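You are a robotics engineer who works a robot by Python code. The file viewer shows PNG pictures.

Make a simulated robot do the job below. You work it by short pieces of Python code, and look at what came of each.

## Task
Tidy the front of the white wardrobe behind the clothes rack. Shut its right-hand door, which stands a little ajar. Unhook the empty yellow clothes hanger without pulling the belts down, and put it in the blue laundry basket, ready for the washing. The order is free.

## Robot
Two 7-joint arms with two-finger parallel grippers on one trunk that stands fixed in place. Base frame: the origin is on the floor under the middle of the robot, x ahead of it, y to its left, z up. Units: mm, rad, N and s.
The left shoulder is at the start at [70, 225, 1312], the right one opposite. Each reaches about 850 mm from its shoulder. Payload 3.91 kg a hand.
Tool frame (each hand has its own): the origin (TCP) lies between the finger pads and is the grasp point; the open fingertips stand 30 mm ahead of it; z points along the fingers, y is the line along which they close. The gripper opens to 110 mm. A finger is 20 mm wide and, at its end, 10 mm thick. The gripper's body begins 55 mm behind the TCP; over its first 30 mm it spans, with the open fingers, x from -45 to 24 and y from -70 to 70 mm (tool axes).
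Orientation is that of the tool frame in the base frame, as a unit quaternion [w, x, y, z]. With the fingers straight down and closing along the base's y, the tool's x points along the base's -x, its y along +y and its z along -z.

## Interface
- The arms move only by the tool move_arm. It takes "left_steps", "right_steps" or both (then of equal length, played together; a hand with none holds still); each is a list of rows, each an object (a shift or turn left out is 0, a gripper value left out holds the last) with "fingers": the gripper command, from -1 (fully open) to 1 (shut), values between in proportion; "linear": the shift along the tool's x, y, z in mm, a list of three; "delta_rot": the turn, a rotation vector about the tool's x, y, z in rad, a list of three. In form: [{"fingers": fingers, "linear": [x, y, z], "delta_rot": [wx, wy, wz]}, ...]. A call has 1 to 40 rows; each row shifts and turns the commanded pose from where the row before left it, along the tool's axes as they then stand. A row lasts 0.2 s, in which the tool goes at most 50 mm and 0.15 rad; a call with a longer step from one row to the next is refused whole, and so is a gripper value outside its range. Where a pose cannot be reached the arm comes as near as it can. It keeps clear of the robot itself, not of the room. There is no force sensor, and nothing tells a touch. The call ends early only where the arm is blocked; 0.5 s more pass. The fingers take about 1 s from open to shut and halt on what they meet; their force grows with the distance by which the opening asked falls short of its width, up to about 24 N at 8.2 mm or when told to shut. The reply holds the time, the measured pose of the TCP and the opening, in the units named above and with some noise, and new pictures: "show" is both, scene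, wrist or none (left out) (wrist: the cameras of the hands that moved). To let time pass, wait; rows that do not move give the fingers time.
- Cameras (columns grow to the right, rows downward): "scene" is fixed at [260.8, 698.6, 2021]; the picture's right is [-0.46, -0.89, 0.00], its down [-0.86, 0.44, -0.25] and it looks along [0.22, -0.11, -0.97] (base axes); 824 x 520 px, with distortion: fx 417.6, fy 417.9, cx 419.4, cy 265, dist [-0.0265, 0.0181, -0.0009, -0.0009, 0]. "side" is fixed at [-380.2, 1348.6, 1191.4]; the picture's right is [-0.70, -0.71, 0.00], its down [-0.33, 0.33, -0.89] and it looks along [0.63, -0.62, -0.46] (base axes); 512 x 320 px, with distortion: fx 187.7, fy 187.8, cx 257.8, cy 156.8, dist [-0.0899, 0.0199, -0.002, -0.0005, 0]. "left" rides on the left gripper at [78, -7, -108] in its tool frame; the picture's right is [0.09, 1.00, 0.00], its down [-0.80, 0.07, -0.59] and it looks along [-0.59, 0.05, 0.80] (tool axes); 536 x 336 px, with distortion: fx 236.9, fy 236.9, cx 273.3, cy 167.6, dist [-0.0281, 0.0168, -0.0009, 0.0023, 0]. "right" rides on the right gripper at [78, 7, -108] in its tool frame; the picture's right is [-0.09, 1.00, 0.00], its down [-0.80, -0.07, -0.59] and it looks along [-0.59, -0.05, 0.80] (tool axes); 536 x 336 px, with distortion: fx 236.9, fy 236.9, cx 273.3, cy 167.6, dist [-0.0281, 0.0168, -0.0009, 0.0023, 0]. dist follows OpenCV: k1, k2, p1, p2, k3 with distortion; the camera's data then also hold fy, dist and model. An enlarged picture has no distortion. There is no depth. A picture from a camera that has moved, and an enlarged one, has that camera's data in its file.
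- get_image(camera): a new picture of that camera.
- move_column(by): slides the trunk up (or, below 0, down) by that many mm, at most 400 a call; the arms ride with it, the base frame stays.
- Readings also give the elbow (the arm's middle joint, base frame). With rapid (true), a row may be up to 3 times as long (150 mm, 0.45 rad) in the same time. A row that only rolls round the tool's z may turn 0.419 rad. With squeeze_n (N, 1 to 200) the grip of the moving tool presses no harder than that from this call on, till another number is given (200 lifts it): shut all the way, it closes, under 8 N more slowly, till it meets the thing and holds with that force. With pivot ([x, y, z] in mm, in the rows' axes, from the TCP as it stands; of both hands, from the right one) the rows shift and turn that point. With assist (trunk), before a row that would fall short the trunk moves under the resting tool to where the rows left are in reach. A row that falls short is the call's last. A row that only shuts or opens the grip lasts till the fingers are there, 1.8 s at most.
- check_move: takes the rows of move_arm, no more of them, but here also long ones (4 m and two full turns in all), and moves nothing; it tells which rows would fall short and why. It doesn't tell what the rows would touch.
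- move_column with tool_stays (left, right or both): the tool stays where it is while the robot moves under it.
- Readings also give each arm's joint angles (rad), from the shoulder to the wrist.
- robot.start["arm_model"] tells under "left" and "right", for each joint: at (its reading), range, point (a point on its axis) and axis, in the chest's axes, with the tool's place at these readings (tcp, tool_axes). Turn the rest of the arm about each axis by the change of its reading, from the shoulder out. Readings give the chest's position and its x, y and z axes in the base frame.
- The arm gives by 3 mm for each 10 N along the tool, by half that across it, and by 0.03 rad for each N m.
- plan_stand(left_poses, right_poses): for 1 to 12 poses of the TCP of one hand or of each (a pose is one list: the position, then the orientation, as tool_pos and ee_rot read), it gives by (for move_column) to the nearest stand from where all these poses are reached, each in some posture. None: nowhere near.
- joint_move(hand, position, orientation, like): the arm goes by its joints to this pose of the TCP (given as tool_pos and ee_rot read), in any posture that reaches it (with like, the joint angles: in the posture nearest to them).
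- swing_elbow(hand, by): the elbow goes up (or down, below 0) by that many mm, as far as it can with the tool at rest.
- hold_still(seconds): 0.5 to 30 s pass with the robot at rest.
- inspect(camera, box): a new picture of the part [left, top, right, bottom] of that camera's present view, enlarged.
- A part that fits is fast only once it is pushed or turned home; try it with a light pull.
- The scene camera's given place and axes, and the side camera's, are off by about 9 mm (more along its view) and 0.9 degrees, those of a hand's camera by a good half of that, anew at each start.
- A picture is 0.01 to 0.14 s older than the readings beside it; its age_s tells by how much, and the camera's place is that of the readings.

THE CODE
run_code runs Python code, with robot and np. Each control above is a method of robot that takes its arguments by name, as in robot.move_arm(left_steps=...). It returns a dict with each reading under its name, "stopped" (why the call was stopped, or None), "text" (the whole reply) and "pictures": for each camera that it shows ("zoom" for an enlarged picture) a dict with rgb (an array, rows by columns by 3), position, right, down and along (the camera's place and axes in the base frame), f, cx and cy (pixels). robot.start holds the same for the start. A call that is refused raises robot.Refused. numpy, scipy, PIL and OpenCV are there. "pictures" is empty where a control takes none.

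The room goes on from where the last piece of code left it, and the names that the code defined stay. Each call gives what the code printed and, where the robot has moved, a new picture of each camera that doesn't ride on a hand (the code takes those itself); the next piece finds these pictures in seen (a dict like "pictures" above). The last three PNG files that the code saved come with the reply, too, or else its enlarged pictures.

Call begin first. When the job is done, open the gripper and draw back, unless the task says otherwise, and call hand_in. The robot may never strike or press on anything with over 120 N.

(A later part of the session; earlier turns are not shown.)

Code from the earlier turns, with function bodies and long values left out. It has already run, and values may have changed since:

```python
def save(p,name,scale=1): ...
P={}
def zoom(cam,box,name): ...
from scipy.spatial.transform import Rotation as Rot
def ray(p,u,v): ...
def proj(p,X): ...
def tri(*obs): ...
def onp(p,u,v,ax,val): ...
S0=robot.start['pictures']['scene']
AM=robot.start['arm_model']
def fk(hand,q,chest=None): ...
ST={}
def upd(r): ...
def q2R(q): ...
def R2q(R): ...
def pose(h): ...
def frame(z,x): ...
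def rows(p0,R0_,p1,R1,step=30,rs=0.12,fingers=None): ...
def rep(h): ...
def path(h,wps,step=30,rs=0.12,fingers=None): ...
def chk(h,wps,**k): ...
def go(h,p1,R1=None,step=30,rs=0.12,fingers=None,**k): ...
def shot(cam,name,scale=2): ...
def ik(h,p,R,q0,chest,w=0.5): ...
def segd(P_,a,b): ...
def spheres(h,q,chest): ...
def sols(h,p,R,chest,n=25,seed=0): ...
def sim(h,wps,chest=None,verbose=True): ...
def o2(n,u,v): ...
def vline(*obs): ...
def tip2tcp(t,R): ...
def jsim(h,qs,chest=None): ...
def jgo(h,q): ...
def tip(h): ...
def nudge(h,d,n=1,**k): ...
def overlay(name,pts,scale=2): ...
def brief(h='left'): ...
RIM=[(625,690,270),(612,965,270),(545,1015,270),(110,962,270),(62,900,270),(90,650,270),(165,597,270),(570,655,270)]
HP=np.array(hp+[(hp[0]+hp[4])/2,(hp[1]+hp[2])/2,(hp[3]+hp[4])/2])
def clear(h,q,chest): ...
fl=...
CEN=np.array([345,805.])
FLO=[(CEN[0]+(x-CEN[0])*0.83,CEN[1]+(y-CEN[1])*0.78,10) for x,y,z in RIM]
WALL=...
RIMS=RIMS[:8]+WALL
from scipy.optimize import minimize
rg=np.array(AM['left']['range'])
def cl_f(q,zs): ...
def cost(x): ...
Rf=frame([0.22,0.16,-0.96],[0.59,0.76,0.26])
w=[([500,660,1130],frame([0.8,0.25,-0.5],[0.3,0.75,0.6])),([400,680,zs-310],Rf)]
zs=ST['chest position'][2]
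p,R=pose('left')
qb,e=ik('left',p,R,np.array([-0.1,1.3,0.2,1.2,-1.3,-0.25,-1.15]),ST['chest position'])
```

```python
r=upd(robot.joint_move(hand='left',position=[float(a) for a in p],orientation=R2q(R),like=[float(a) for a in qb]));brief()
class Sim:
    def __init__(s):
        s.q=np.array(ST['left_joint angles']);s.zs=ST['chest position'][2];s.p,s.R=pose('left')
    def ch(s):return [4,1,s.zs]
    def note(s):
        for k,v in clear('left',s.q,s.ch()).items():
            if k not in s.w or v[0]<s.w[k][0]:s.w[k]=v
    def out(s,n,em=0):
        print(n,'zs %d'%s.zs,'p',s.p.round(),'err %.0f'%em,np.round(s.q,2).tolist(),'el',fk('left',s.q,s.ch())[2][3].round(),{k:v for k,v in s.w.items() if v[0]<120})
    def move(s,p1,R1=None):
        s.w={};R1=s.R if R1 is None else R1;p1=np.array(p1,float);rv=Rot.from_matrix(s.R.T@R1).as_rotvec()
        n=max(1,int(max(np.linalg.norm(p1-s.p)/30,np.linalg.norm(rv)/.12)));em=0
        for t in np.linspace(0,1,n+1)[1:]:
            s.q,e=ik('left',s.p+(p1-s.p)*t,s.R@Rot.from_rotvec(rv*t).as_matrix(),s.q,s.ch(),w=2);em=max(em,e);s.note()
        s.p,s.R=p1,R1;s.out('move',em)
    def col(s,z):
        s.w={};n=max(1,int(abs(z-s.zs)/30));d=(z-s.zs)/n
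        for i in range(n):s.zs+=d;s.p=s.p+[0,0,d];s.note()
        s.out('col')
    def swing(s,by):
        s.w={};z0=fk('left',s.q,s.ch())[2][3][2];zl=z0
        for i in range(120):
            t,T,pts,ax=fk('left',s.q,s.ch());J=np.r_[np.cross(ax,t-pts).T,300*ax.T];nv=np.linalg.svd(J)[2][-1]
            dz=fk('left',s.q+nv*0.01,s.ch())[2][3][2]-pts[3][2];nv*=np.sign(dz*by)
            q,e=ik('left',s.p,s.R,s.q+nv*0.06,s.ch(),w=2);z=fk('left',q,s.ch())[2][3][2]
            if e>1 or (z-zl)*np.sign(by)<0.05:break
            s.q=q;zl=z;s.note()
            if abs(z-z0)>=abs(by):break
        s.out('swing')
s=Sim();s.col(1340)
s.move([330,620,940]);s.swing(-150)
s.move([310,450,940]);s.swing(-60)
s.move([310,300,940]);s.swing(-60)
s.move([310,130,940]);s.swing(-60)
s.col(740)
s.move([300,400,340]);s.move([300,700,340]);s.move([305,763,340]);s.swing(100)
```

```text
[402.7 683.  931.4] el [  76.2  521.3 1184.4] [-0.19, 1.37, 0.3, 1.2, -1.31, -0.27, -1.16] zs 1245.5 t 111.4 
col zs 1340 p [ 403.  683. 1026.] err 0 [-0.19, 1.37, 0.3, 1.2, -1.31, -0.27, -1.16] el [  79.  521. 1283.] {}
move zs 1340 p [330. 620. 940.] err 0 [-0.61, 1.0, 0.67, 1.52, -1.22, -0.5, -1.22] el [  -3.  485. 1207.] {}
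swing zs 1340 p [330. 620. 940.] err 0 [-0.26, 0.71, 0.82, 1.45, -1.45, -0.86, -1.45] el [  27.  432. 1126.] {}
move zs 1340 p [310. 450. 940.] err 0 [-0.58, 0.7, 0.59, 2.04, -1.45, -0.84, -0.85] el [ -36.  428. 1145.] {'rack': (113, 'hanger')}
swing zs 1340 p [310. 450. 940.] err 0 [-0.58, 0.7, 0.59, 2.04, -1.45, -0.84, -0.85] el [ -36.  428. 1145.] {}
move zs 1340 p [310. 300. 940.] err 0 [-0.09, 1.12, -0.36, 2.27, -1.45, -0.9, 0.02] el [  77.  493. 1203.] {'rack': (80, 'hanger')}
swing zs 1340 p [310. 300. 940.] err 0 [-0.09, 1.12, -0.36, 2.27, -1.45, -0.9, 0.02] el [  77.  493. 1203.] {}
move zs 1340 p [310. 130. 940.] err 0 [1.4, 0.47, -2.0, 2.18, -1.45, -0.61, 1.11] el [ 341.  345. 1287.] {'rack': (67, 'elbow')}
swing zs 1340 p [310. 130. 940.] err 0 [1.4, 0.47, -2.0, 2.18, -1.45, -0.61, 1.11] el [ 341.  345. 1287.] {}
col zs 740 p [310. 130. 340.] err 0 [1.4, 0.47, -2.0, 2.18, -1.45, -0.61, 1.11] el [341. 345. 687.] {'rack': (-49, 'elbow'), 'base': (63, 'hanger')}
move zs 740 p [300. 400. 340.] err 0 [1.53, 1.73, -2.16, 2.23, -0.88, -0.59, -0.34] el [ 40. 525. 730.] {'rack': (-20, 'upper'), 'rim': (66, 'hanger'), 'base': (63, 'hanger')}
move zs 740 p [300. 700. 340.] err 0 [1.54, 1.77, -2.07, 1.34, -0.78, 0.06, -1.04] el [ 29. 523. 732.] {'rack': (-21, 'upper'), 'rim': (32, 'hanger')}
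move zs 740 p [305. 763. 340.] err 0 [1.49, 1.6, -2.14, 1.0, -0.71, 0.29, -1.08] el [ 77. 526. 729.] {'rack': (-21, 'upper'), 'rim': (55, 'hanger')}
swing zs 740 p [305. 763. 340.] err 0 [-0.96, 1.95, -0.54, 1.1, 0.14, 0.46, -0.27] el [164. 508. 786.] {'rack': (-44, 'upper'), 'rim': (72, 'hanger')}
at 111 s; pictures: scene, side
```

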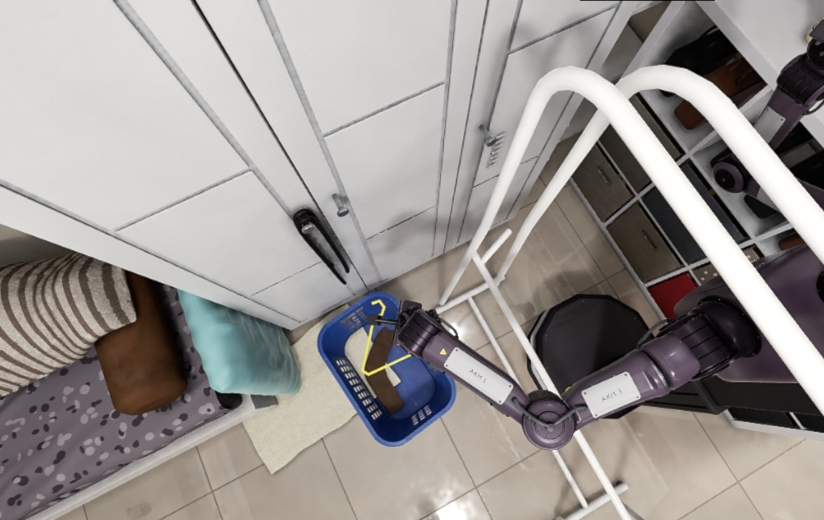

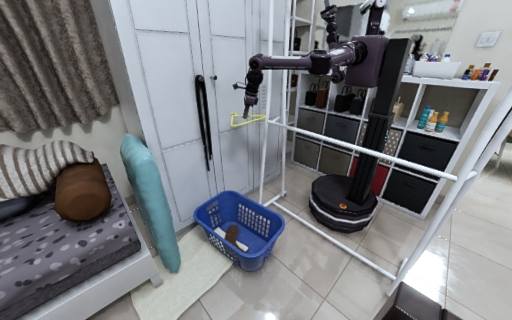

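```python
def ori(yaw,tilt,roll=0):
    y,t=np.radians([yaw,tilt]);h=np.array([np.cos(y),np.sin(y),0])
    R=frame(h*np.sin(t)+np.array([0,0,-1])*np.cos(t),h*np.cos(t)+np.array([0,0,1])*np.sin(t))
    return R@Rot.from_rotvec([0,0,np.radians(roll)]).as_matrix()
s=Sim();s.col(1340)
s.move([370,680,960],ori(45,40));s.swing(-170)
s.move([330,540,950],ori(30,40));s.swing(-80)
s.move([320,400,940],ori(15,38));s.swing(-60)
s.move([320,260,940],ori(0,38));s.swing(-30)
s.move([330,110,940],ori(-15,38))
s.col(760)
s.move([320,260,360],ori(0,38));s.move([320,400,360],ori(15,38));s.move([330,540,370],ori(35,40));s.move([330,700,400],ori(55,45))
```

```text
col zs 1340 p [ 403.  683. 1026.] err 0 [-0.19, 1.37, 0.3, 1.2, -1.31, -0.27, -1.16] el [  79.  521. 1283.] {}
move zs 1340 p [370. 680. 960.] err 0 [-0.76, 0.95, 0.66, 1.59, -0.59, -0.55, -1.61] el [ -30.  478. 1210.] {}
swing zs 1340 p [370. 680. 960.] err 0 [0.08, 0.17, 1.12, 1.6, -0.47, -1.07, -2.98] el [ 102.  295. 1049.] {}
move zs 1340 p [330. 540. 950.] err 0 [0.0, -0.21, 1.28, 1.98, -0.93, -1.06, -2.94] el [  78.  181. 1043.] {}
swing zs 1340 p [330. 540. 950.] err 0 [-0.09, -0.16, 1.2, 1.98, -0.94, -1.01, -2.83] el [  51.  196. 1042.] {}
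move zs 1340 p [320. 400. 940.] err 0 [-0.39, -0.38, 0.94, 2.23, -0.94, -0.92, -2.87] el [ -26.  129. 1072.] {'rack': (61, 'hanger')}
swing zs 1340 p [320. 400. 940.] err 0 [-0.39, -0.38, 0.94, 2.23, -0.94, -0.92, -2.87] el [ -26.  129. 1072.] {}
move zs 1340 p [320. 260. 940.] err 0 [-0.88, -0.08, 0.22, 2.38, -0.33, -0.82, -2.98] el [-148.  207. 1134.] {'rack': (68, 'hanger')}
swing zs 1340 p [320. 260. 940.] err 0 [-0.88, -0.08, 0.22, 2.38, -0.33, -0.82, -2.98] el [-148.  207. 1134.] {}
move zs 1340 p [330. 110. 940.] err 0 [-0.47, 0.63, -0.72, 2.32, 0.52, -0.95, -2.98] el [ -28.  393. 1111.] {'rack': (41, 'hanger')}
col zs 759 p [330. 110. 360.] err 0 [-0.47, 0.63, -0.72, 2.32, 0.52, -0.95, -2.98] el [-28. 393. 531.] {'rack': (-73, 'elbow'), 'base': (48, 'hanger')}
move zs 759 p [320. 260. 360.] err 0 [-0.94, 0.89, -0.07, 2.39, 0.14, -0.79, -2.35] el [-71. 458. 633.] {'rack': (26, 'upper'), 'base': (48, 'hanger')}
move zs 759 p [320. 400. 360.] err 0 [-1.13, 0.75, 0.45, 2.27, -0.24, -0.64, -2.01] el [-115.  436.  653.] {'rack': (16, 'upper'), 'rim': (115, 'hanger'), 'base': (96, 'hanger')}
move zs 759 p [330. 540. 370.] err 0 [-1.03, 0.74, 0.65, 2.04, -0.42, -0.65, -1.74] el [-103.  438.  636.] {'rack': (24, 'upper'), 'rim': (69, 'hanger')}
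move zs 759 p [330. 700. 400.] err 0 [-0.85, 0.84, 0.77, 1.69, -0.49, -0.67, -1.6] el [-63. 459. 625.] {'rack': (30, 'upper'), 'rim': (46, 'hanger')}
at 111 s; pictures: none, as the robot has not moved
```

```python
def pol(yaw,r,dz,tilt,roll,zs):
    R=ori(yaw,tilt,roll);y=np.radians(yaw)
    wrist=np.array([70+r*np.cos(y),225+r*np.sin(y),zs+dz]);return wrist+190*R[:,2],R
s=Sim();s.col(1400);zs=1400
IN=[(55,450,-230,40,-30),(50,350,-250,40,-55),(35,250,-250,40,-70),(15,205,-250,40,-70),(-10,205,-250,40,-70),(-30,215,-250,40,-70)]
for a in IN:
    s.move(*pol(*a,zs));s.swing(-300)
s.col(820);zs=820
for a in IN[::-1][1:]:
    s.move(*pol(*a,zs));s.swing(-300)
```

```text
col zs 1400 p [ 403.  683. 1086.] err 0 [-0.19, 1.37, 0.3, 1.2, -1.31, -0.27, -1.16] el [  79.  521. 1343.] {}
move zs 1400 p [ 398.  694. 1024.] err 0 [-0.52, 0.99, 0.51, 1.49, -0.63, -0.72, -0.97] el [   9.  482. 1256.] {}
swing zs 1400 p [ 398.  694. 1024.] err 0 [0.14, 0.2, 0.94, 1.53, -0.0, -1.08, -2.61] el [ 123.  302. 1114.] {}
move zs 1400 p [ 373.  587. 1004.] err 0 [0.07, -0.17, 0.95, 1.86, 0.13, -1.06, -2.46] el [ 103.  192. 1103.] {}
swing zs 1400 p [ 373.  587. 1004.] err 0 [-0.06, -0.07, 0.87, 1.86, -0.0, -1.07, -2.18] el [  65.  220. 1100.] {}
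move zs 1400 p [ 375.  438. 1004.] err 0 [-0.27, -0.38, 0.64, 2.15, 0.05, -1.01, -2.13] el [  10.  125. 1123.] {'rack': (74, 'hanger')}
swing zs 1400 p [ 375.  438. 1004.] err 0 [-0.36, -0.27, 0.57, 2.15, 0.01, -1.01, -1.95] el [ -16.  157. 1121.] {'rack': (77, 'body')}
move zs 1400 p [ 386.  310. 1004.] err 0 [-0.56, -0.32, 0.27, 2.26, -0.0, -0.95, -2.1] el [ -64.  136. 1146.] {'rack': (31, 'hanger')}
swing zs 1400 p [ 386.  310. 1004.] err 0 [-0.6, -0.16, 0.22, 2.26, 0.0, -0.95, -1.94] el [ -79.  182. 1143.] {'rack': (31, 'hanger')}
move zs 1400 p [ 392.  168. 1004.] err 0 [-0.63, -0.08, -0.09, 2.26, -0.0, -0.95, -2.11] el [ -89.  198. 1147.] {'rack': (6, 'hanger')}
swing zs 1400 p [ 392.  168. 1004.] err 0 [-0.61, 0.08, -0.14, 2.26, 0.01, -0.95, -1.94] el [ -84.  247. 1143.] {'rack': (6, 'hanger')}
move zs 1400 p [ 362.   56. 1004.] err 0 [-0.58, 0.13, -0.4, 2.23, 0.01, -0.96, -2.09] el [ -76.  258. 1140.] {'rack': (48, 'hanger')}
swing zs 1400 p [ 362.   56. 1004.] err 0 [-0.51, 0.28, -0.46, 2.23, 0.01, -0.96, -1.92] el [ -55.  299. 1137.] {'rack': (115, 'cam')}
col zs 819 p [362.  56. 424.] err 0 [-0.51, 0.28, -0.46, 2.23, 0.01, -0.96, -1.92] el [-55. 299. 557.] {'rack': (-4, 'elbow'), 'base': (117, 'hanger')}
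move zs 819 p [392. 168. 424.] err 0 [-0.58, 0.25, -0.19, 2.26, 0.01, -0.95, -1.77] el [-73. 295. 565.] {'rack': (4, 'hanger')}
swing zs 819 p [392. 168. 424.] err 0 [-0.6, 0.13, -0.16, 2.26, 0.01, -0.95, -1.9] el [-82. 260. 563.] {'rack': (4, 'hanger')}
move zs 819 p [386. 310. 424.] err 0 [-0.64, 0.05, 0.15, 2.26, 0.01, -0.95, -1.72] el [-91. 242. 567.] {'rack': (38, 'hanger')}
swing zs 819 p [386. 310. 424.] err 0 [-0.6, -0.16, 0.22, 2.26, 0.0, -0.95, -1.93] el [-80. 183. 563.] {'rack': (50, 'hanger')}
move zs 819 p [375. 438. 424.] err 0 [-0.43, -0.15, 0.52, 2.15, -0.03, -1.01, -1.78] el [-37. 190. 542.] {'rack': (41, 'hanger'), 'rim': (116, 'hanger')}
swing zs 819 p [375. 438. 424.] err 0 [-0.38, -0.24, 0.56, 2.15, 0.0, -1.01, -1.91] el [-21. 164. 541.] {'rack': (71, 'body'), 'rim': (116, 'hanger')}
move zs 819 p [373. 587. 424.] err 0 [-0.17, 0.03, 0.81, 1.86, -0.12, -1.06, -1.93] el [ 35. 248. 523.] {'rack': (71, 'body'), 'rim': (64, 'hanger')}
swing zs 819 p [373. 587. 424.] err 0 [-0.07, -0.07, 0.87, 1.86, -0.01, -1.07, -2.17] el [ 64. 221. 520.] {'rack': (81, 'upper'), 'rim': (76, 'hanger')}
move zs 819 p [398. 694. 444.] err 0 [0.04, 0.28, 0.89, 1.53, -0.17, -1.07, -2.34] el [ 95. 325. 538.] {'rack': (65, 'upper'), 'rim': (99, 'hanger')}
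swing zs 819 p [398. 694. 444.] err 0 [0.14, 0.2, 0.95, 1.53, 0.0, -1.08, -2.62] el [124. 302. 534.] {'rack': (66, 'upper'), 'rim': (108, 'hanger')}
at 111 s; pictures: none, as the robot has not moved
```

```python
s=Sim();s.col(1420);zs=1420
s.move([380,660,zs-420],ori(45,25,-20));s.swing(-110)
s.move([330,520,zs-490],ori(30,20,-55));s.swing(-50)
s.move([310,380,zs-510],ori(15,15,-75));s.swing(-20)
s.move([310,270,zs-520],ori(0,15,-90));s.swing(-20)
s.move([315,170,zs-520],ori(-12,15,-90));s.swing(-20)
import copy
s1=copy.deepcopy(s)
s.col(880)
s.move([310,270,360],ori(0,15,-90))
s.move([310,380,360],ori(15,18,-75))
s.move([320,480,365],ori(30,25,-55))
s.move([320,500,440],ori(35,35,-45));s.col(800)
s.move([330,620,440],ori(45,42,-30));s.col(730)
s.move([330,720,440],ori(55,50,-10));s.col(660)
```

```text
col zs 1420 p [ 403.  683. 1106.] err 0 [-0.19, 1.37, 0.3, 1.2, -1.31, -0.27, -1.16] el [  79.  521. 1363.] {}
move zs 1420 p [ 380.  660. 1000.] err 0 [-0.46, 1.08, 0.41, 1.37, -0.9, -0.51, -1.1] el [  27.  494. 1291.] {}
swing zs 1420 p [ 380.  660. 1000.] err 0 [-0.12, 0.59, 0.79, 1.36, -0.97, -1.0, -1.73] el [  56.  404. 1178.] {}
move zs 1420 p [330. 520. 930.] err 0 [-0.29, 0.17, 0.82, 1.68, -0.9, -1.06, -1.47] el [   1.  292. 1135.] {'rack': (112, 'hanger')}
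swing zs 1420 p [330. 520. 930.] err 0 [-0.1, -0.09, 1.01, 1.72, -0.6, -1.23, -2.05] el [  53.  217. 1120.] {'rack': (112, 'hanger')}
move zs 1420 p [310. 380. 910.] err 0 [-0.35, -0.3, 0.69, 1.95, -0.4, -1.23, -1.92] el [ -15.  151. 1142.] {'rack': (69, 'hanger')}
swing zs 1420 p [310. 380. 910.] err 0 [-0.4, -0.21, 0.66, 1.94, -0.56, -1.21, -1.69] el [ -29.  177. 1141.] {'rack': (69, 'hanger')}
move zs 1420 p [310. 270. 900.] err 0 [-0.6, -0.13, 0.24, 2.01, -0.23, -1.14, -1.61] el [ -80.  191. 1162.] {'rack': (31, 'hanger')}
swing zs 1420 p [310. 270. 900.] err 0 [-0.6, -0.08, 0.23, 2.01, -0.28, -1.14, -1.52] el [ -83.  206. 1162.] {'rack': (45, 'hanger')}
move zs 1420 p [315. 170. 900.] err 0 [-0.58, 0.14, -0.2, 2.0, -0.0, -1.15, -1.53] el [ -75.  265. 1160.] {'rack': (64, 'hanger')}
swing zs 1420 p [315. 170. 900.] err 0 [-0.58, 0.14, -0.2, 2.0, -0.0, -1.15, -1.53] el [ -75.  265. 1160.] {}
col zs 880 p [315. 170. 360.] err 0 [-0.58, 0.14, -0.2, 2.0, -0.0, -1.15, -1.53] el [-75. 265. 620.] {'rack': (29, 'elbow'), 'base': (57, 'hanger')}
move zs 880 p [310. 270. 360.] err 0 [-0.6, -0.08, 0.22, 2.01, -0.29, -1.14, -1.51] el [-83. 207. 622.] {'rack': (76, 'upper'), 'base': (68, 'hanger')}
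move zs 880 p [310. 380. 360.] err 0 [-0.48, -0.09, 0.58, 1.91, -0.58, -1.07, -1.53] el [-54. 209. 607.] {'rack': (89, 'upper'), 'base': (109, 'hanger')}
move zs 880 p [320. 480. 365.] err 0 [-0.45, 0.08, 0.67, 1.78, -0.57, -0.92, -1.63] el [-45. 262. 605.] {'rack': (71, 'upper'), 'rim': (34, 'hanger')}
move zs 880 p [320. 500. 440.] err 0 [-0.56, 0.08, 0.72, 2.0, -0.53, -0.88, -1.68] el [-74. 263. 619.] {'rack': (70, 'upper'), 'rim': (63, 'hanger')}
col zs 800 p [320. 500. 360.] err 0 [-0.56, 0.08, 0.72, 2.0, -0.53, -0.88, -1.68] el [-74. 263. 539.] {'rack': (75, 'upper'), 'rim': (22, 'hanger')}
move zs 800 p [330. 620. 440.] err 0 [-0.46, 0.31, 0.93, 1.89, -0.73, -0.89, -1.67] el [-41. 334. 543.] {'rack': (68, 'upper'), 'rim': (54, 'hanger')}
col zs 730 p [330. 620. 370.] err 0 [-0.46, 0.31, 0.93, 1.89, -0.73, -0.89, -1.67] el [-41. 334. 473.] {'rack': (80, 'upper'), 'rim': (45, 'hanger')}
move zs 730 p [330. 720. 440.] err 0 [-0.49, 0.57, 1.0, 1.75, -0.65, -0.85, -1.85] el [-35. 402. 510.] {'rack': (85, 'upper'), 'rim': (57, 'hanger')}
col zs 660 p [330. 720. 370.] err 0 [-0.49, 0.57, 1.0, 1.75, -0.65, -0.85, -1.85] el [-35. 402. 440.] {'rack': (108, 'upper'), 'rim': (33, 'hanger')}
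at 111 s; pictures: none, as the robot has not moved
```

```python
s=Sim();s.col(1435);zs=1435
s.move([380,660,zs-420],ori(45,25,-30));s.swing(-110)
s.move([330,520,zs-480],ori(30,20,-70))
s.move([310,380,zs-500],ori(15,15,-105))
s.move([305,225,zs-510],ori(0,15,-130))
for i in range(5):s.swing(-8)
```

```text
col zs 1434 p [ 403.  683. 1121.] err 0 [-0.19, 1.37, 0.3, 1.2, -1.31, -0.27, -1.16] el [  79.  521. 1378.] {'rack': (108, 'upper')}
move zs 1434 p [ 380.  660. 1015.] err 0 [-0.44, 1.04, 0.43, 1.37, -0.92, -0.54, -0.96] el [  27.  489. 1297.] {'rack': (108, 'upper')}
swing zs 1434 p [ 380.  660. 1015.] err 0 [-0.09, 0.54, 0.83, 1.36, -0.94, -1.05, -1.65] el [  63.  392. 1185.] {'rack': (108, 'upper')}
move zs 1434 p [330. 520. 955.] err 0 [-0.21, 0.08, 0.91, 1.71, -0.9, -1.15, -1.34] el [  21.  265. 1141.] {'rack': (108, 'upper')}
move zs 1434 p [310. 380. 935.] err 0 [-0.39, -0.2, 0.68, 1.96, -0.64, -1.23, -1.1] el [ -28.  178. 1155.] {'rack': (57, 'hanger')}
move zs 1434 p [305. 225. 925.] err 0 [-0.66, -0.0, -0.0, 2.07, 0.01, -1.15, -0.88] el [ -97.  225. 1185.] {'rack': (68, 'hanger')}
swing zs 1434 p [305. 225. 925.] err 0 [-0.66, -0.0, -0.0, 2.07, 0.01, -1.15, -0.88] el [ -97.  225. 1185.] {}
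swing zs 1434 p [305. 225. 925.] err 0 [-0.66, -0.0, -0.0, 2.07, 0.01, -1.15, -0.88] el [ -97.  225. 1185.] {}
swing zs 1434 p [305. 225. 925.] err 0 [-0.66, -0.0, -0.0, 2.07, 0.01, -1.15, -0.88] el [ -97.  225. 1185.] {}
swing zs 1434 p [305. 225. 925.] err 0 [-0.66, -0.0, -0.0, 2.07, 0.01, -1.15, -0.88] el [ -97.  225. 1185.] {}
swing zs 1434 p [305. 225. 925.] err 0 [-0.66, -0.0, -0.0, 2.07, 0.01, -1.15, -0.88] el [ -97.  225. 1185.] {}
at 111 s; pictures: none, as the robot has not moved
```

```python
for sw in (-30,-60):
    s=Sim();s.col(1435);zs=1435
    s.move([380,660,zs-420],ori(45,25,-30));s.swing(sw)
    s.move([330,520,zs-480],ori(30,20,-70))
    s.move([305,380,zs-495],ori(15,15,-105))
    s.move([300,225,zs-505],ori(0,15,-130))
    for i in range(3):s.swing(-8)
    print()
```

```text
col zs 1434 p [ 403.  683. 1121.] err 0 [-0.19, 1.37, 0.3, 1.2, -1.31, -0.27, -1.16] el [  79.  521. 1378.] {'rack': (108, 'upper')}
move zs 1434 p [ 380.  660. 1015.] err 0 [-0.44, 1.04, 0.43, 1.37, -0.92, -0.54, -0.96] el [  27.  489. 1297.] {'rack': (108, 'upper')}
swing zs 1434 p [ 380.  660. 1015.] err 0 [-0.34, 0.9, 0.53, 1.35, -0.97, -0.68, -1.13] el [  28.  467. 1261.] {'rack': (108, 'upper')}
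move zs 1434 p [330. 520. 955.] err 0 [-0.49, 0.51, 0.6, 1.7, -0.97, -0.83, -0.73] el [ -36.  382. 1202.] {'rack': (108, 'upper')}
move zs 1434 p [305. 380. 940.] err 0 [-0.54, 0.2, 0.5, 1.95, -0.96, -1.05, -0.4] el [ -65.  296. 1176.] {'rack': (62, 'hanger')}
move zs 1434 p [300. 225. 930.] err 0 [-0.65, 0.29, -0.06, 2.09, -0.31, -1.13, -0.32] el [ -87.  312. 1194.] {'rack': (72, 'hanger')}
swing zs 1434 p [300. 225. 930.] err 0 [-0.68, 0.02, -0.01, 2.09, -0.02, -1.15, -0.83] el [-102.  232. 1189.] {'rack': (102, 'hanger')}
swing zs 1434 p [300. 225. 930.] err 0 [-0.68, 0.02, -0.01, 2.09, -0.02, -1.15, -0.83] el [-102.  232. 1189.] {}
swing zs 1434 p [300. 225. 930.] err 0 [-0.68, 0.02, -0.01, 2.09, -0.02, -1.15, -0.83] el [-102.  232. 1189.] {}

col zs 1434 p [ 403.  683. 1121.] err 0 [-0.19, 1.37, 0.3, 1.2, -1.31, -0.27, -1.16] el [  79.  521. 1378.] {'rack': (108, 'upper')}
move zs 1434 p [ 380.  660. 1015.] err 0 [-0.44, 1.04, 0.43, 1.37, -0.92, -0.54, -0.96] el [  27.  489. 1297.] {'rack': (108, 'upper')}
swing zs 1434 p [ 380.  660. 1015.] err 0 [-0.26, 0.79, 0.62, 1.35, -1.0, -0.79, -1.27] el [  34.  446. 1234.] {'rack': (108, 'upper')}
move zs 1434 p [330. 520. 955.] err 0 [-0.41, 0.38, 0.69, 1.7, -0.99, -0.93, -0.88] el [ -25.  348. 1178.] {'rack': (108, 'upper')}
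move zs 1434 p [305. 380. 940.] err 0 [-0.49, 0.05, 0.58, 1.96, -0.92, -1.12, -0.59] el [ -56.  252. 1164.] {'rack': (62, 'hanger')}
move zs 1434 p [300. 225. 930.] err 0 [-0.66, 0.21, -0.04, 2.09, -0.23, -1.14, -0.47] el [ -94.  288. 1191.] {'rack': (72, 'hanger')}
swing zs 1434 p [300. 225. 930.] err 0 [-0.68, 0.02, -0.01, 2.09, -0.01, -1.15, -0.85] el [-102.  230. 1189.] {'rack': (102, 'hanger')}
swing zs 1434 p [300. 225. 930.] err 0 [-0.68, 0.02, -0.01, 2.09, -0.01, -1.15, -0.85] el [-102.  230. 1189.] {}
swing zs 1434 p [300. 225. 930.] err 0 [-0.68, 0.02, -0.01, 2.09, -0.01, -1.15, -0.85] el [-102.  230. 1189.] {}
at 111 s; pictures: none, as the robot has not moved
```

```python
LOG=[]
def walk(p1,R1=None,step=20,rs=0.08,k=2,tol=20,minc=20):
    p,R=pose('left');R1=R if R1 is None else R1;rw=rows(p,R,np.array(p1,float),R1,step,rs);mx=0;worst={}
    for i in range(0,len(rw),k):
        q0=np.array(ST['left_joint angles'])
        upd(robot.move_arm(left_steps=rw[i:i+k]))
        q1=np.array(ST['left_joint angles']);ch=ST['chest position']
        t,T,pts,_=fk('left',q1,ch);qp,e=ik('left',t,Rot.from_matrix(T).as_matrix(),q0,ch,w=2)
        dev=np.linalg.norm(fk('left',qp,ch)[2][3]-pts[3]);mx=max(mx,dev);LOG.append((q0,q1,dev))
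        c=clear('left',q1,ch)
        for a,v in c.items():
            if a not in worst or v[0]<worst[a][0]:worst[a]=v
        if dev>tol or ST['stopped'] or min(v[0] for v in c.values())<minc or ST['left_gripper_width']<3:
            print('HALT dev',dev,c,ST['stopped'],ST['left_gripper_width']);brief();raise RuntimeError('halt')
    brief();print('    max dev %.0f'%mx,{a:v for a,v in worst.items() if v[0]<120})
def swing(by): upd(robot.swing_elbow(hand='left',by=float(by)));brief()
def col(z,**k):
    while abs(z-ST['chest position'][2])>4:
        z0=ST['chest position'][2]
        upd(robot.move_column(by=float(np.clip(z-z0,-400,400)),**k))
        if ST['stopped'] or abs(z-z0)<400:break
    brief()
zs=ST['chest position'][2]
walk([380,660,zs-420],ori(45,25,-30))
swing(-45)
col(1430);zs=ST['chest position'][2]
walk([330,520,zs-480],ori(30,20,-70))
```

```text
[379.6 659.4 827.3] el [  20.7  487.8 1103.8] [-0.46, 1.03, 0.47, 1.4, -0.94, -0.56, -0.96] zs 1243.9 t 114.4 
    max dev 2 {}
[379.9 659.8 827.4] el [  27.1  454.7 1057.7] [-0.32, 0.85, 0.6, 1.38, -1.01, -0.73, -1.17] zs 1243.4 t 115.2 
[ 380.2  660.5 1012.2] el [  27.5  457.1 1245. ] [-0.32, 0.85, 0.6, 1.38, -1.01, -0.73, -1.16] zs 1426.0 t 118.1 
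[327.7 519.5 946.6] el [ -39.7  368.2 1187.8] [-0.48, 0.46, 0.63, 1.71, -0.97, -0.87, -0.78] zs 1429.5 t 122.3 
    max dev 4 {'rack': (114, 'upper')}
at 122 s; pictures: scene, side
```

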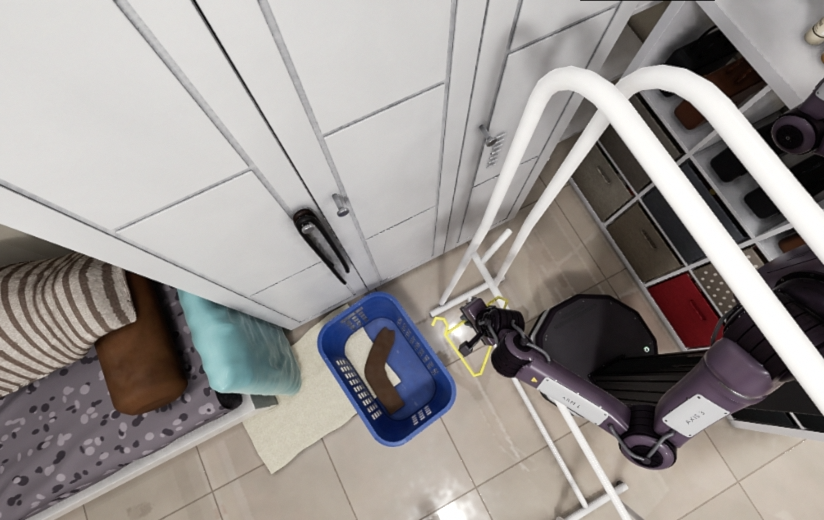

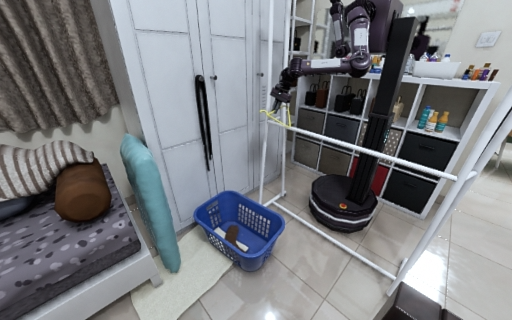

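```python
shot('left','m1')
walk([305,380,zs-490],ori(15,15,-105));shot('left','m2')
walk([300,225,zs-500],ori(0,15,-130));shot('left','m3')
```

```text
[306.8 378.  934.2] el [ -64.   279.1 1170.5] [-0.53, 0.14, 0.52, 1.96, -0.94, -1.08, -0.47] zs 1429.7 t 127.0 
    max dev 2 {'rack': (59, 'hanger')}
[300.3 228.2 927. ] el [ -89.4  305.5 1191. ] [-0.67, 0.28, -0.06, 2.1, -0.26, -1.14, -0.38] zs 1430.1 t 131.3 
    max dev 1 {'rack': (72, 'hanger')}
at 131 s; pictures: scene, side, m1.png, m2.png, m3.png
```

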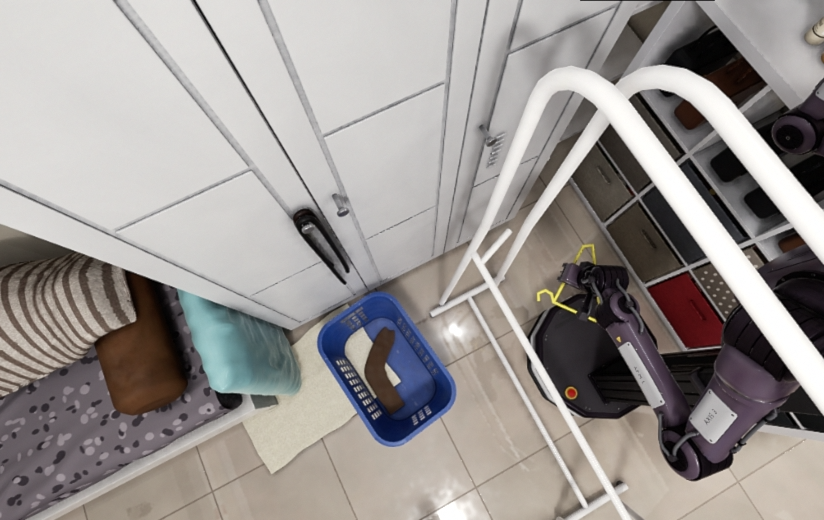

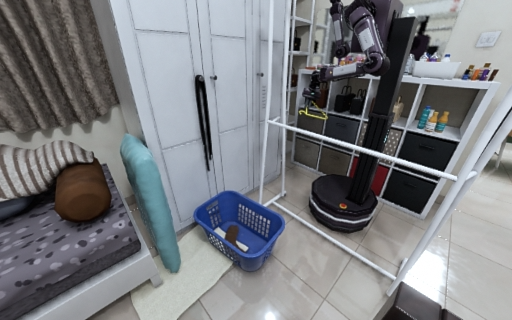

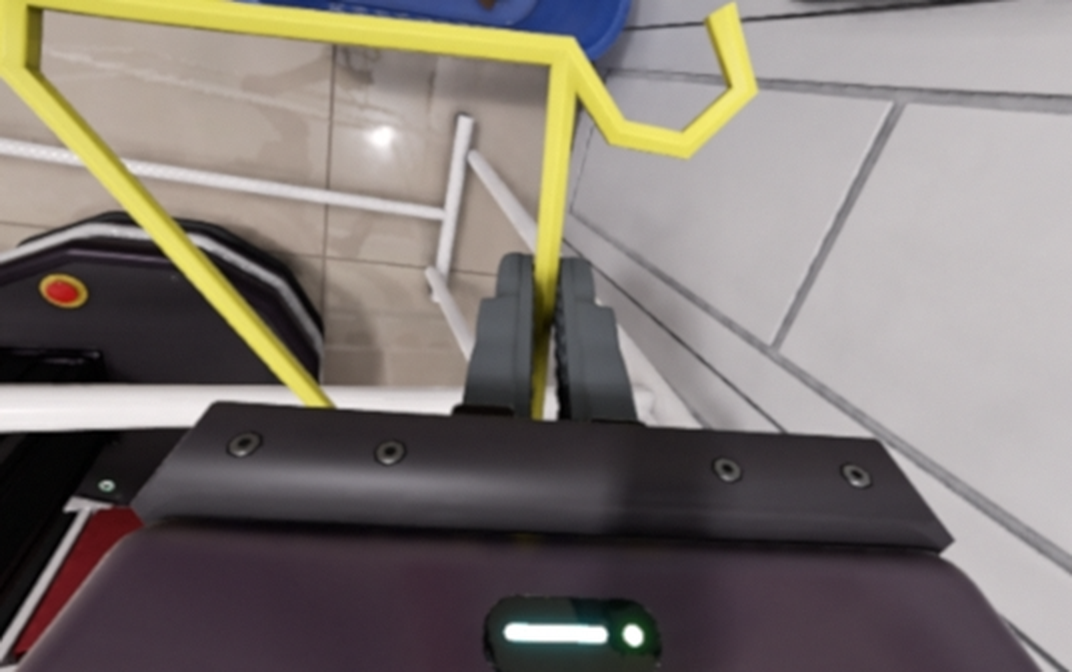

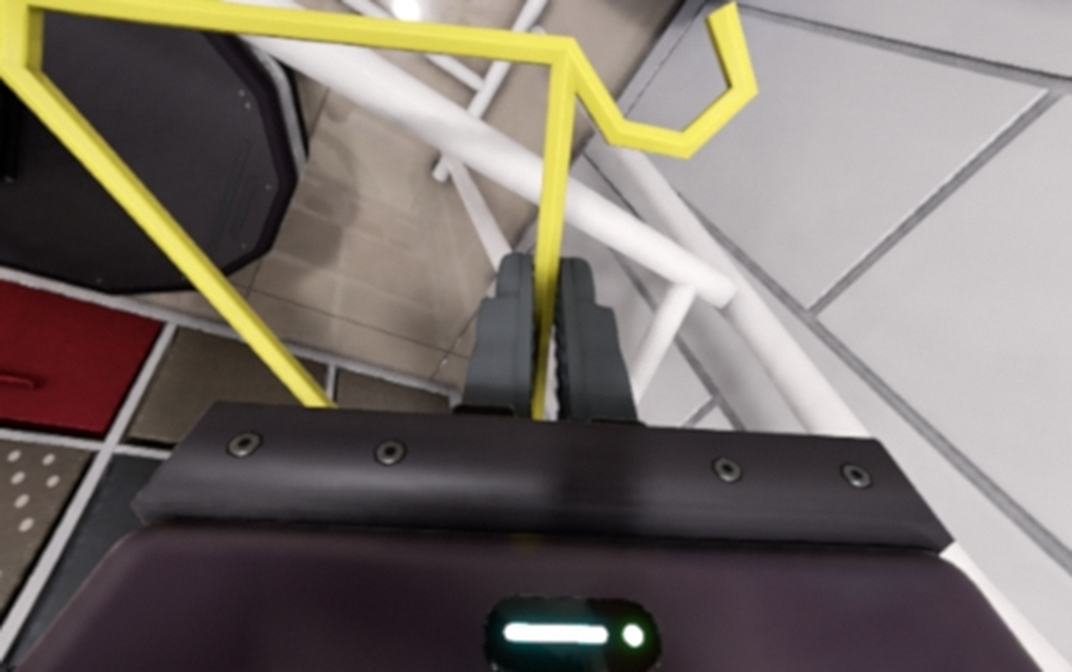

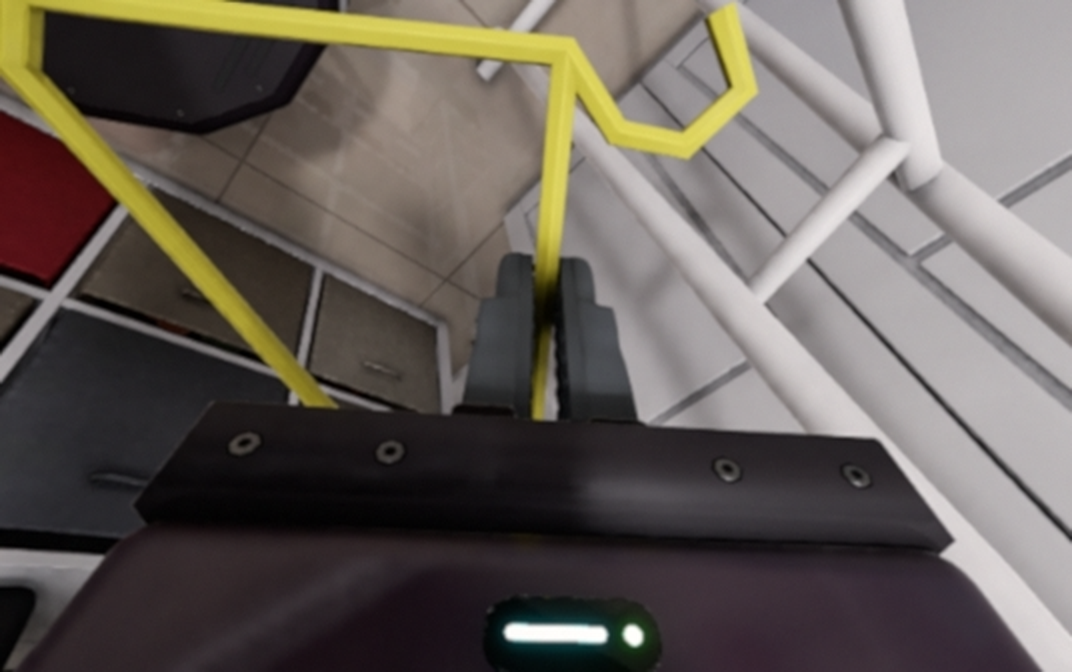

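```python
def xline(*obs):
    A=np.zeros((2,2));b=np.zeros(2)
    for o in obs:
        p,d=ray(*o);d=d[1:]/np.linalg.norm(d[1:]);M=np.eye(2)-np.outer(d,d);A+=M;b+=M@p[1:]
    return np.linalg.solve(A,b)
print('rail yz',xline(o2('m1',100,407),o2('m2',450,128),o2('m3',885,50)),xline(o2('m1',100,407),o2('m2',620,228),o2('m3',885,50)))
print('rail end',tri(o2('m2',725,295),o2('m3',925,178)))
print('cross',tri(o2('m2',685,290),o2('m3',898,147)))
print('width',onp(P['m2'],450/2,103/2,2,790),onp(P['m2'],430/2,144/2,2,790))
print('upR',onp(P['m3'],740/2,305/2,0,500),onp(P['m3'],590/2,135/2,0,500),onp(P['m3'],860/2,430/2,0,500))
print('upL',onp(P['m3'],1000/2,240/2,0,500),onp(P['m3'],800/2,75/2,0,500))
for n in ('m1','m2','m3'):print(P[n]['position'])
print('scene rail',[onp(S0,*uv,2,795) for uv in [(500,300),(560,405),(620,510)]])
swing(-3)
```

```text
rail yz [381.2 797.5] [381.3 797.5]
rail end (array([513.1, 379.4, 799.7]), array([2.2, 2.2]))
cross (array([472.5, 370.2, 803.9]), array([0.3, 0.3]))
width [285.6 390.3 790. ] [286.1 368.5 790. ]
upR [500.  251.6 812.3] [500.  221.5 492.7] [500.  265.7 921.1]
upL [500.  370.1 869.6] [500.  384.  664.1]
[ 274.9  575.3 1054.9]
[ 235.9  435.8 1034. ]
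[ 218.4  281.1 1018.4]
scene rail [array([334.8, 390.7, 795. ]), array([ -1.5, 389.5, 795. ]), array([-303. ,  388.4,  795. ])]
[300.1 228.2 927.4] el [ -89.4  305.5 1191. ] [-0.67, 0.28, -0.06, 2.1, -0.26, -1.14, -0.38] zs 1430.1 t 131.8
at 132 s; pictures: scene, side
```

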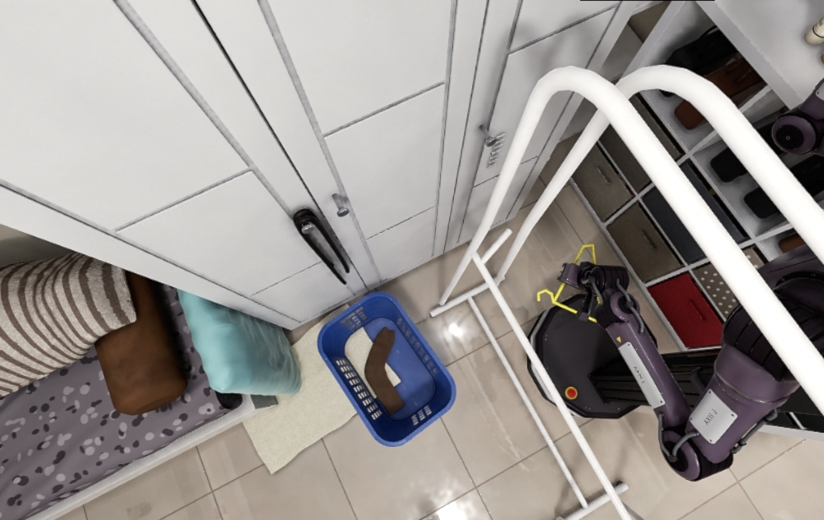

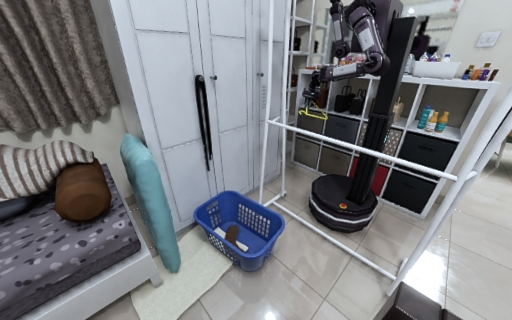

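```python
RACK2=[([500,385,797],[500,385,1560]),([500,385,1560],[430,385,1630]),([430,385,1630],[-560,385,1630]),
([500,250,797],[500,240,1560]),([500,240,1560],[430,235,1620]),([430,235,1620],[-560,235,1620]),
([510,381,797],[-570,381,797]),([472,381,804],[472,235,804]),([500,385,790],[490,470,50]),([500,250,790],[495,150,50]),([480,325,30],[-570,325,30]),([490,100,25],[490,530,25])]
r=upd(robot.swing_elbow(hand='left',by=-15));print(r['text'][:300]);brief()
```

```text
clock: 132.5
left_tool_pos: [299.0, 226.8, 926.5]
left_ee_rot: [0.117, 0.419, 0.898, 0.058]
left_gripper_width: 7.3
left_joint angles: [-0.677, 0.209, -0.033, 2.11, -0.22, -1.148, -0.482]
left_elbow: [-97.6, 286.2, 1185.8]
right_tool_pos: [474.0, -173.7, 1799.4]
right_ee_rot: [0.707, 0.079, 0.15, 0.
[299.  226.8 926.5] el [ -97.6  286.2 1185.8] [-0.68, 0.21, -0.03, 2.11, -0.22, -1.15, -0.48] zs 1429.0 t 132.5
at 133 s; pictures: scene, side
```

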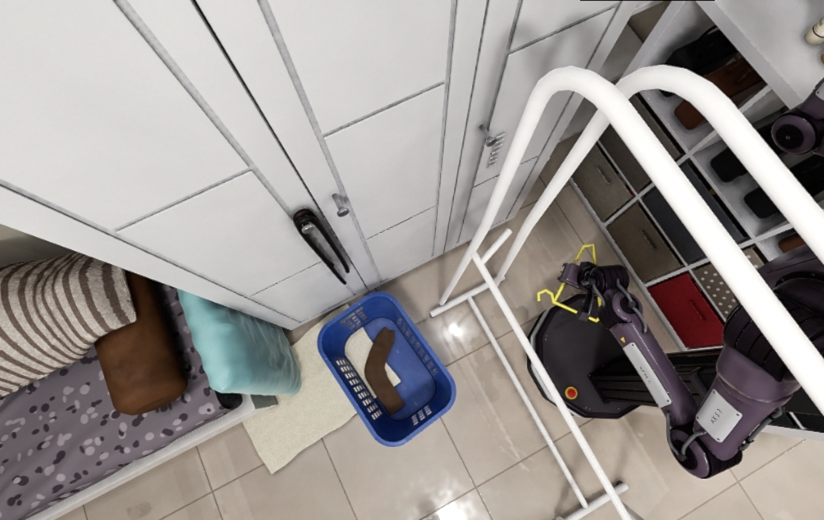

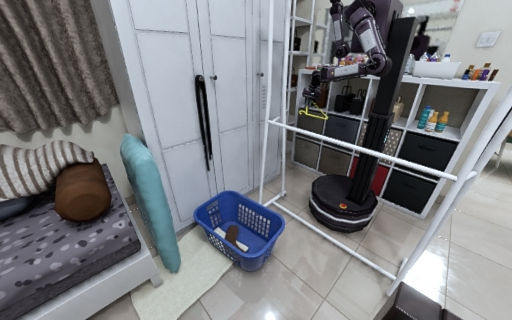

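```python
zs=ST['chest position'][2]
walk([298,222,zs-500],ori(0,15,-152))
s=Sim();s.col(870)
s.move([300,300,370],ori(8,15,-130))
s.move([310,400,385],ori(18,20,-105))
s.move([320,480,440],ori(30,30,-80));s.col(810)
s.move([325,600,450],ori(42,38,-55));s.col(740)
s.move([325,720,460],ori(55,45,-25));s.col(660)
s2=copy.deepcopy(s)
s.move([325,760,480],ori(58,50,-10));s.col(560)
s.swing(150)
s.move([310,770,300],Rf)
s.move([305,765,190]);s.move([305,765,90])
```

```text
[298.2 221.8 929.4] el [-106.5  254.7 1184.7] [-0.69, 0.1, -0.03, 2.12, -0.07, -1.16, -0.32] zs 1429.0 t 135.4 
    max dev 1 {'rack': (96, 'hanger')}
col zs 869 p [298. 222. 370.] err 0 [-0.69, 0.1, -0.03, 2.12, -0.07, -1.16, -0.32] el [-104.  255.  627.] {'rack': (36, 'elbow'), 'base': (51, 'hanger')}
move zs 869 p [300. 300. 370.] err 0 [-0.63, -0.0, 0.31, 2.07, -0.51, -1.15, -0.47] el [-90. 230. 616.] {'rack': (75, 'upper'), 'base': (45, 'hanger')}
move zs 869 p [310. 400. 385.] err 0 [-0.55, 0.1, 0.57, 1.98, -0.82, -1.02, -0.57] el [-71. 268. 608.] {'rack': (65, 'upper'), 'base': (66, 'hanger')}
move zs 869 p [320. 480. 440.] err 0 [-0.62, 0.26, 0.69, 2.03, -0.79, -0.89, -0.75] el [-83. 315. 628.] {'rack': (44, 'upper'), 'rim': (104, 'hanger')}
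col zs 810 p [320. 480. 380.] err 0 [-0.62, 0.26, 0.69, 2.03, -0.79, -0.89, -0.75] el [-83. 315. 568.] {'rack': (66, 'upper'), 'rim': (73, 'hanger')}
move zs 810 p [325. 600. 450.] err 0 [-0.63, 0.49, 0.88, 1.93, -0.86, -0.8, -0.91] el [-71. 381. 595.] {'rack': (42, 'upper'), 'rim': (48, 'hanger')}
col zs 740 p [325. 600. 380.] err 0 [-0.63, 0.49, 0.88, 1.93, -0.86, -0.8, -0.91] el [-71. 381. 525.] {'rack': (63, 'upper'), 'rim': (54, 'hanger')}
move zs 740 p [325. 720. 460.] err 0 [-0.7, 0.78, 1.03, 1.72, -0.85, -0.76, -1.2] el [-51. 449. 579.] {'rack': (60, 'upper'), 'rim': (67, 'hanger')}
col zs 660 p [325. 720. 380.] err 0 [-0.7, 0.78, 1.03, 1.72, -0.85, -0.76, -1.2] el [-51. 449. 499.] {'rack': (94, 'upper'), 'rim': (36, 'hanger')}
move zs 660 p [325. 760. 480.] err 0 [-0.74, 0.93, 1.25, 1.68, -1.03, -0.76, -1.32] el [-34. 478. 535.] {'rack': (116, 'upper'), 'rim': (71, 'hanger')}
col zs 559 p [325. 760. 380.] err 0 [-0.74, 0.93, 1.25, 1.68, -1.03, -0.76, -1.32] el [-34. 478. 435.] {'rim': (70, 'hanger')}
swing zs 559 p [325. 760. 380.] err 0 [-1.13, 1.02, 1.37, 1.7, -0.92, -0.61, -1.13] el [-55. 491. 497.] {'rim': (70, 'hanger')}
move zs 559 p [310. 770. 300.] err 0 [-1.13, 1.42, 1.23, 0.97, -1.34, -0.07, -1.43] el [ 51. 525. 544.] {'rim': (52, 'hanger')}
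move zs 559 p [305. 765. 190.] err 0 [-1.13, 1.46, 0.74, 1.0, -0.93, 0.16, -1.25] el [ 60. 525. 539.] {'rim': (43, 'hanger')}
move zs 559 p [305. 765.  90.] err 26 [-1.13, 1.72, -0.05, 1.06, -0.19, 0.36, -0.63] el [120. 522. 562.] {'rim': (25, 'hanger'), 'floor': (84, 'hanger')}
at 135 s; pictures: scene, side
```

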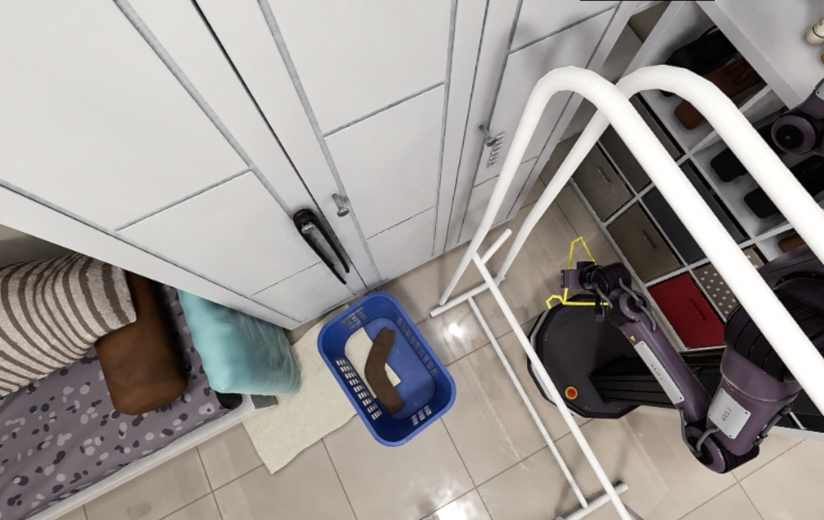

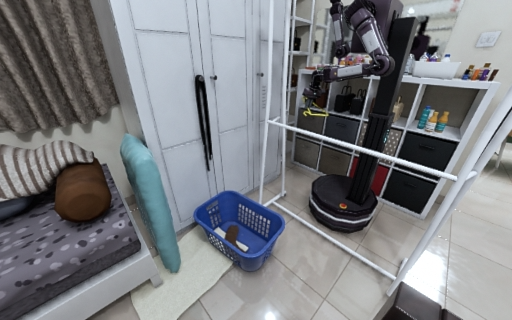

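```python
zs=ST['chest position'][2]
OUT=[([298,222,-500],ori(0,15,-152)),([300,300,-495],ori(8,15,-128)),([310,400,-470],ori(18,22,-110)),([320,470,-420],ori(28,32,-95))]
for p_,R_ in OUT[1:]+OUT[::-1][1:]:
    walk(np.array(p_)+[0,0,zs],R_)
```

```text
[301.3 299.7 933.5] el [ -89.6  220.3 1174.2] [-0.62, -0.03, 0.34, 2.09, -0.55, -1.17, -0.5] zs 1429.0 t 137.6 
    max dev 1 {'rack': (77, 'hanger')}
[309.7 401.4 959. ] el [ -69.3  237.8 1158.3] [-0.54, 0.01, 0.65, 2.04, -0.86, -1.03, -0.56] zs 1429.3 t 140.3 
    max dev 2 {'rack': (60, 'hanger')}
[ 320.5  467.9 1009.1] el [ -79.2  273.1 1171.6] [-0.58, 0.12, 0.75, 2.09, -0.81, -0.92, -0.65] zs 1429.3 t 143.1 
    max dev 2 {'rack': (79, 'hanger')}
[309.4 399.8 958.7] el [ -71.3  241.5 1167. ] [-0.55, 0.02, 0.63, 2.05, -0.82, -1.03, -0.57] zs 1429.3 t 145.6 
    max dev 3 {'rack': (59, 'hanger')}
[301.2 299.4 933.9] el [ -92.4  225.  1172.5] [-0.63, -0.02, 0.33, 2.09, -0.55, -1.16, -0.48] zs 1428.4 t 148.2 
    max dev 1 {'rack': (66, 'hanger')}
[299.  222.6 928.8] el [-107.7  255.2 1187.1] [-0.7, 0.1, -0.03, 2.12, -0.08, -1.15, -0.32] zs 1428.8 t 149.7 
    max dev 2 {'rack': (79, 'hanger')}
at 150 s; pictures: scene, side
```

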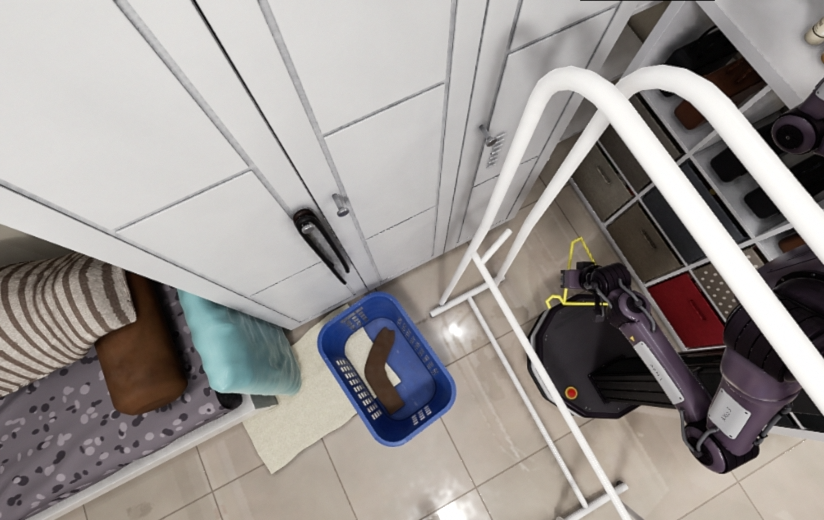

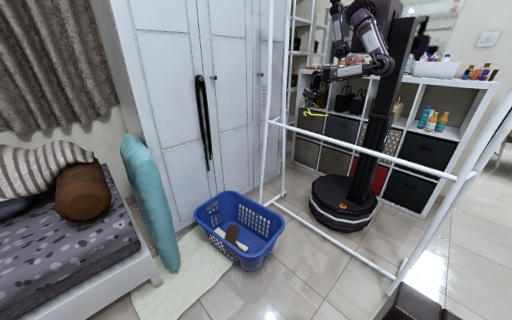

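```python
col(1290);col(1130)
print(clear('left',ST['left_joint angles'],ST['chest position']),clear('right',ST['right_joint angles'],ST['chest position']))
zoom('scene',[470,220,760,520],'e1');zoom('side',[270,60,420,210],'e2')
```

```text
[298.  221.9 791.6] el [-106.6  249.8 1048.4] [-0.69, 0.09, -0.03, 2.12, -0.08, -1.15, -0.33] zs 1291.7 t 152.0 
[298.1 221.7 628.5] el [-102.1  248.5  887.7] [-0.69, 0.09, -0.02, 2.12, -0.08, -1.15, -0.34] zs 1129.5 t 154.5 
{'rack': (66, 'elbow'), 'ward': (291, 'hanger'), 'rim': (424, 'hanger'), 'base': (308, 'hanger'), 'floor': (563, 'hanger'), 'rarm': (330, 'upper')} {'rack': (303, 'cam'), 'ward': (149, 'body'), 'shelf': (141, 'elbow')}
at 154 s; pictures: scene, side, e1.png, e2.png
```

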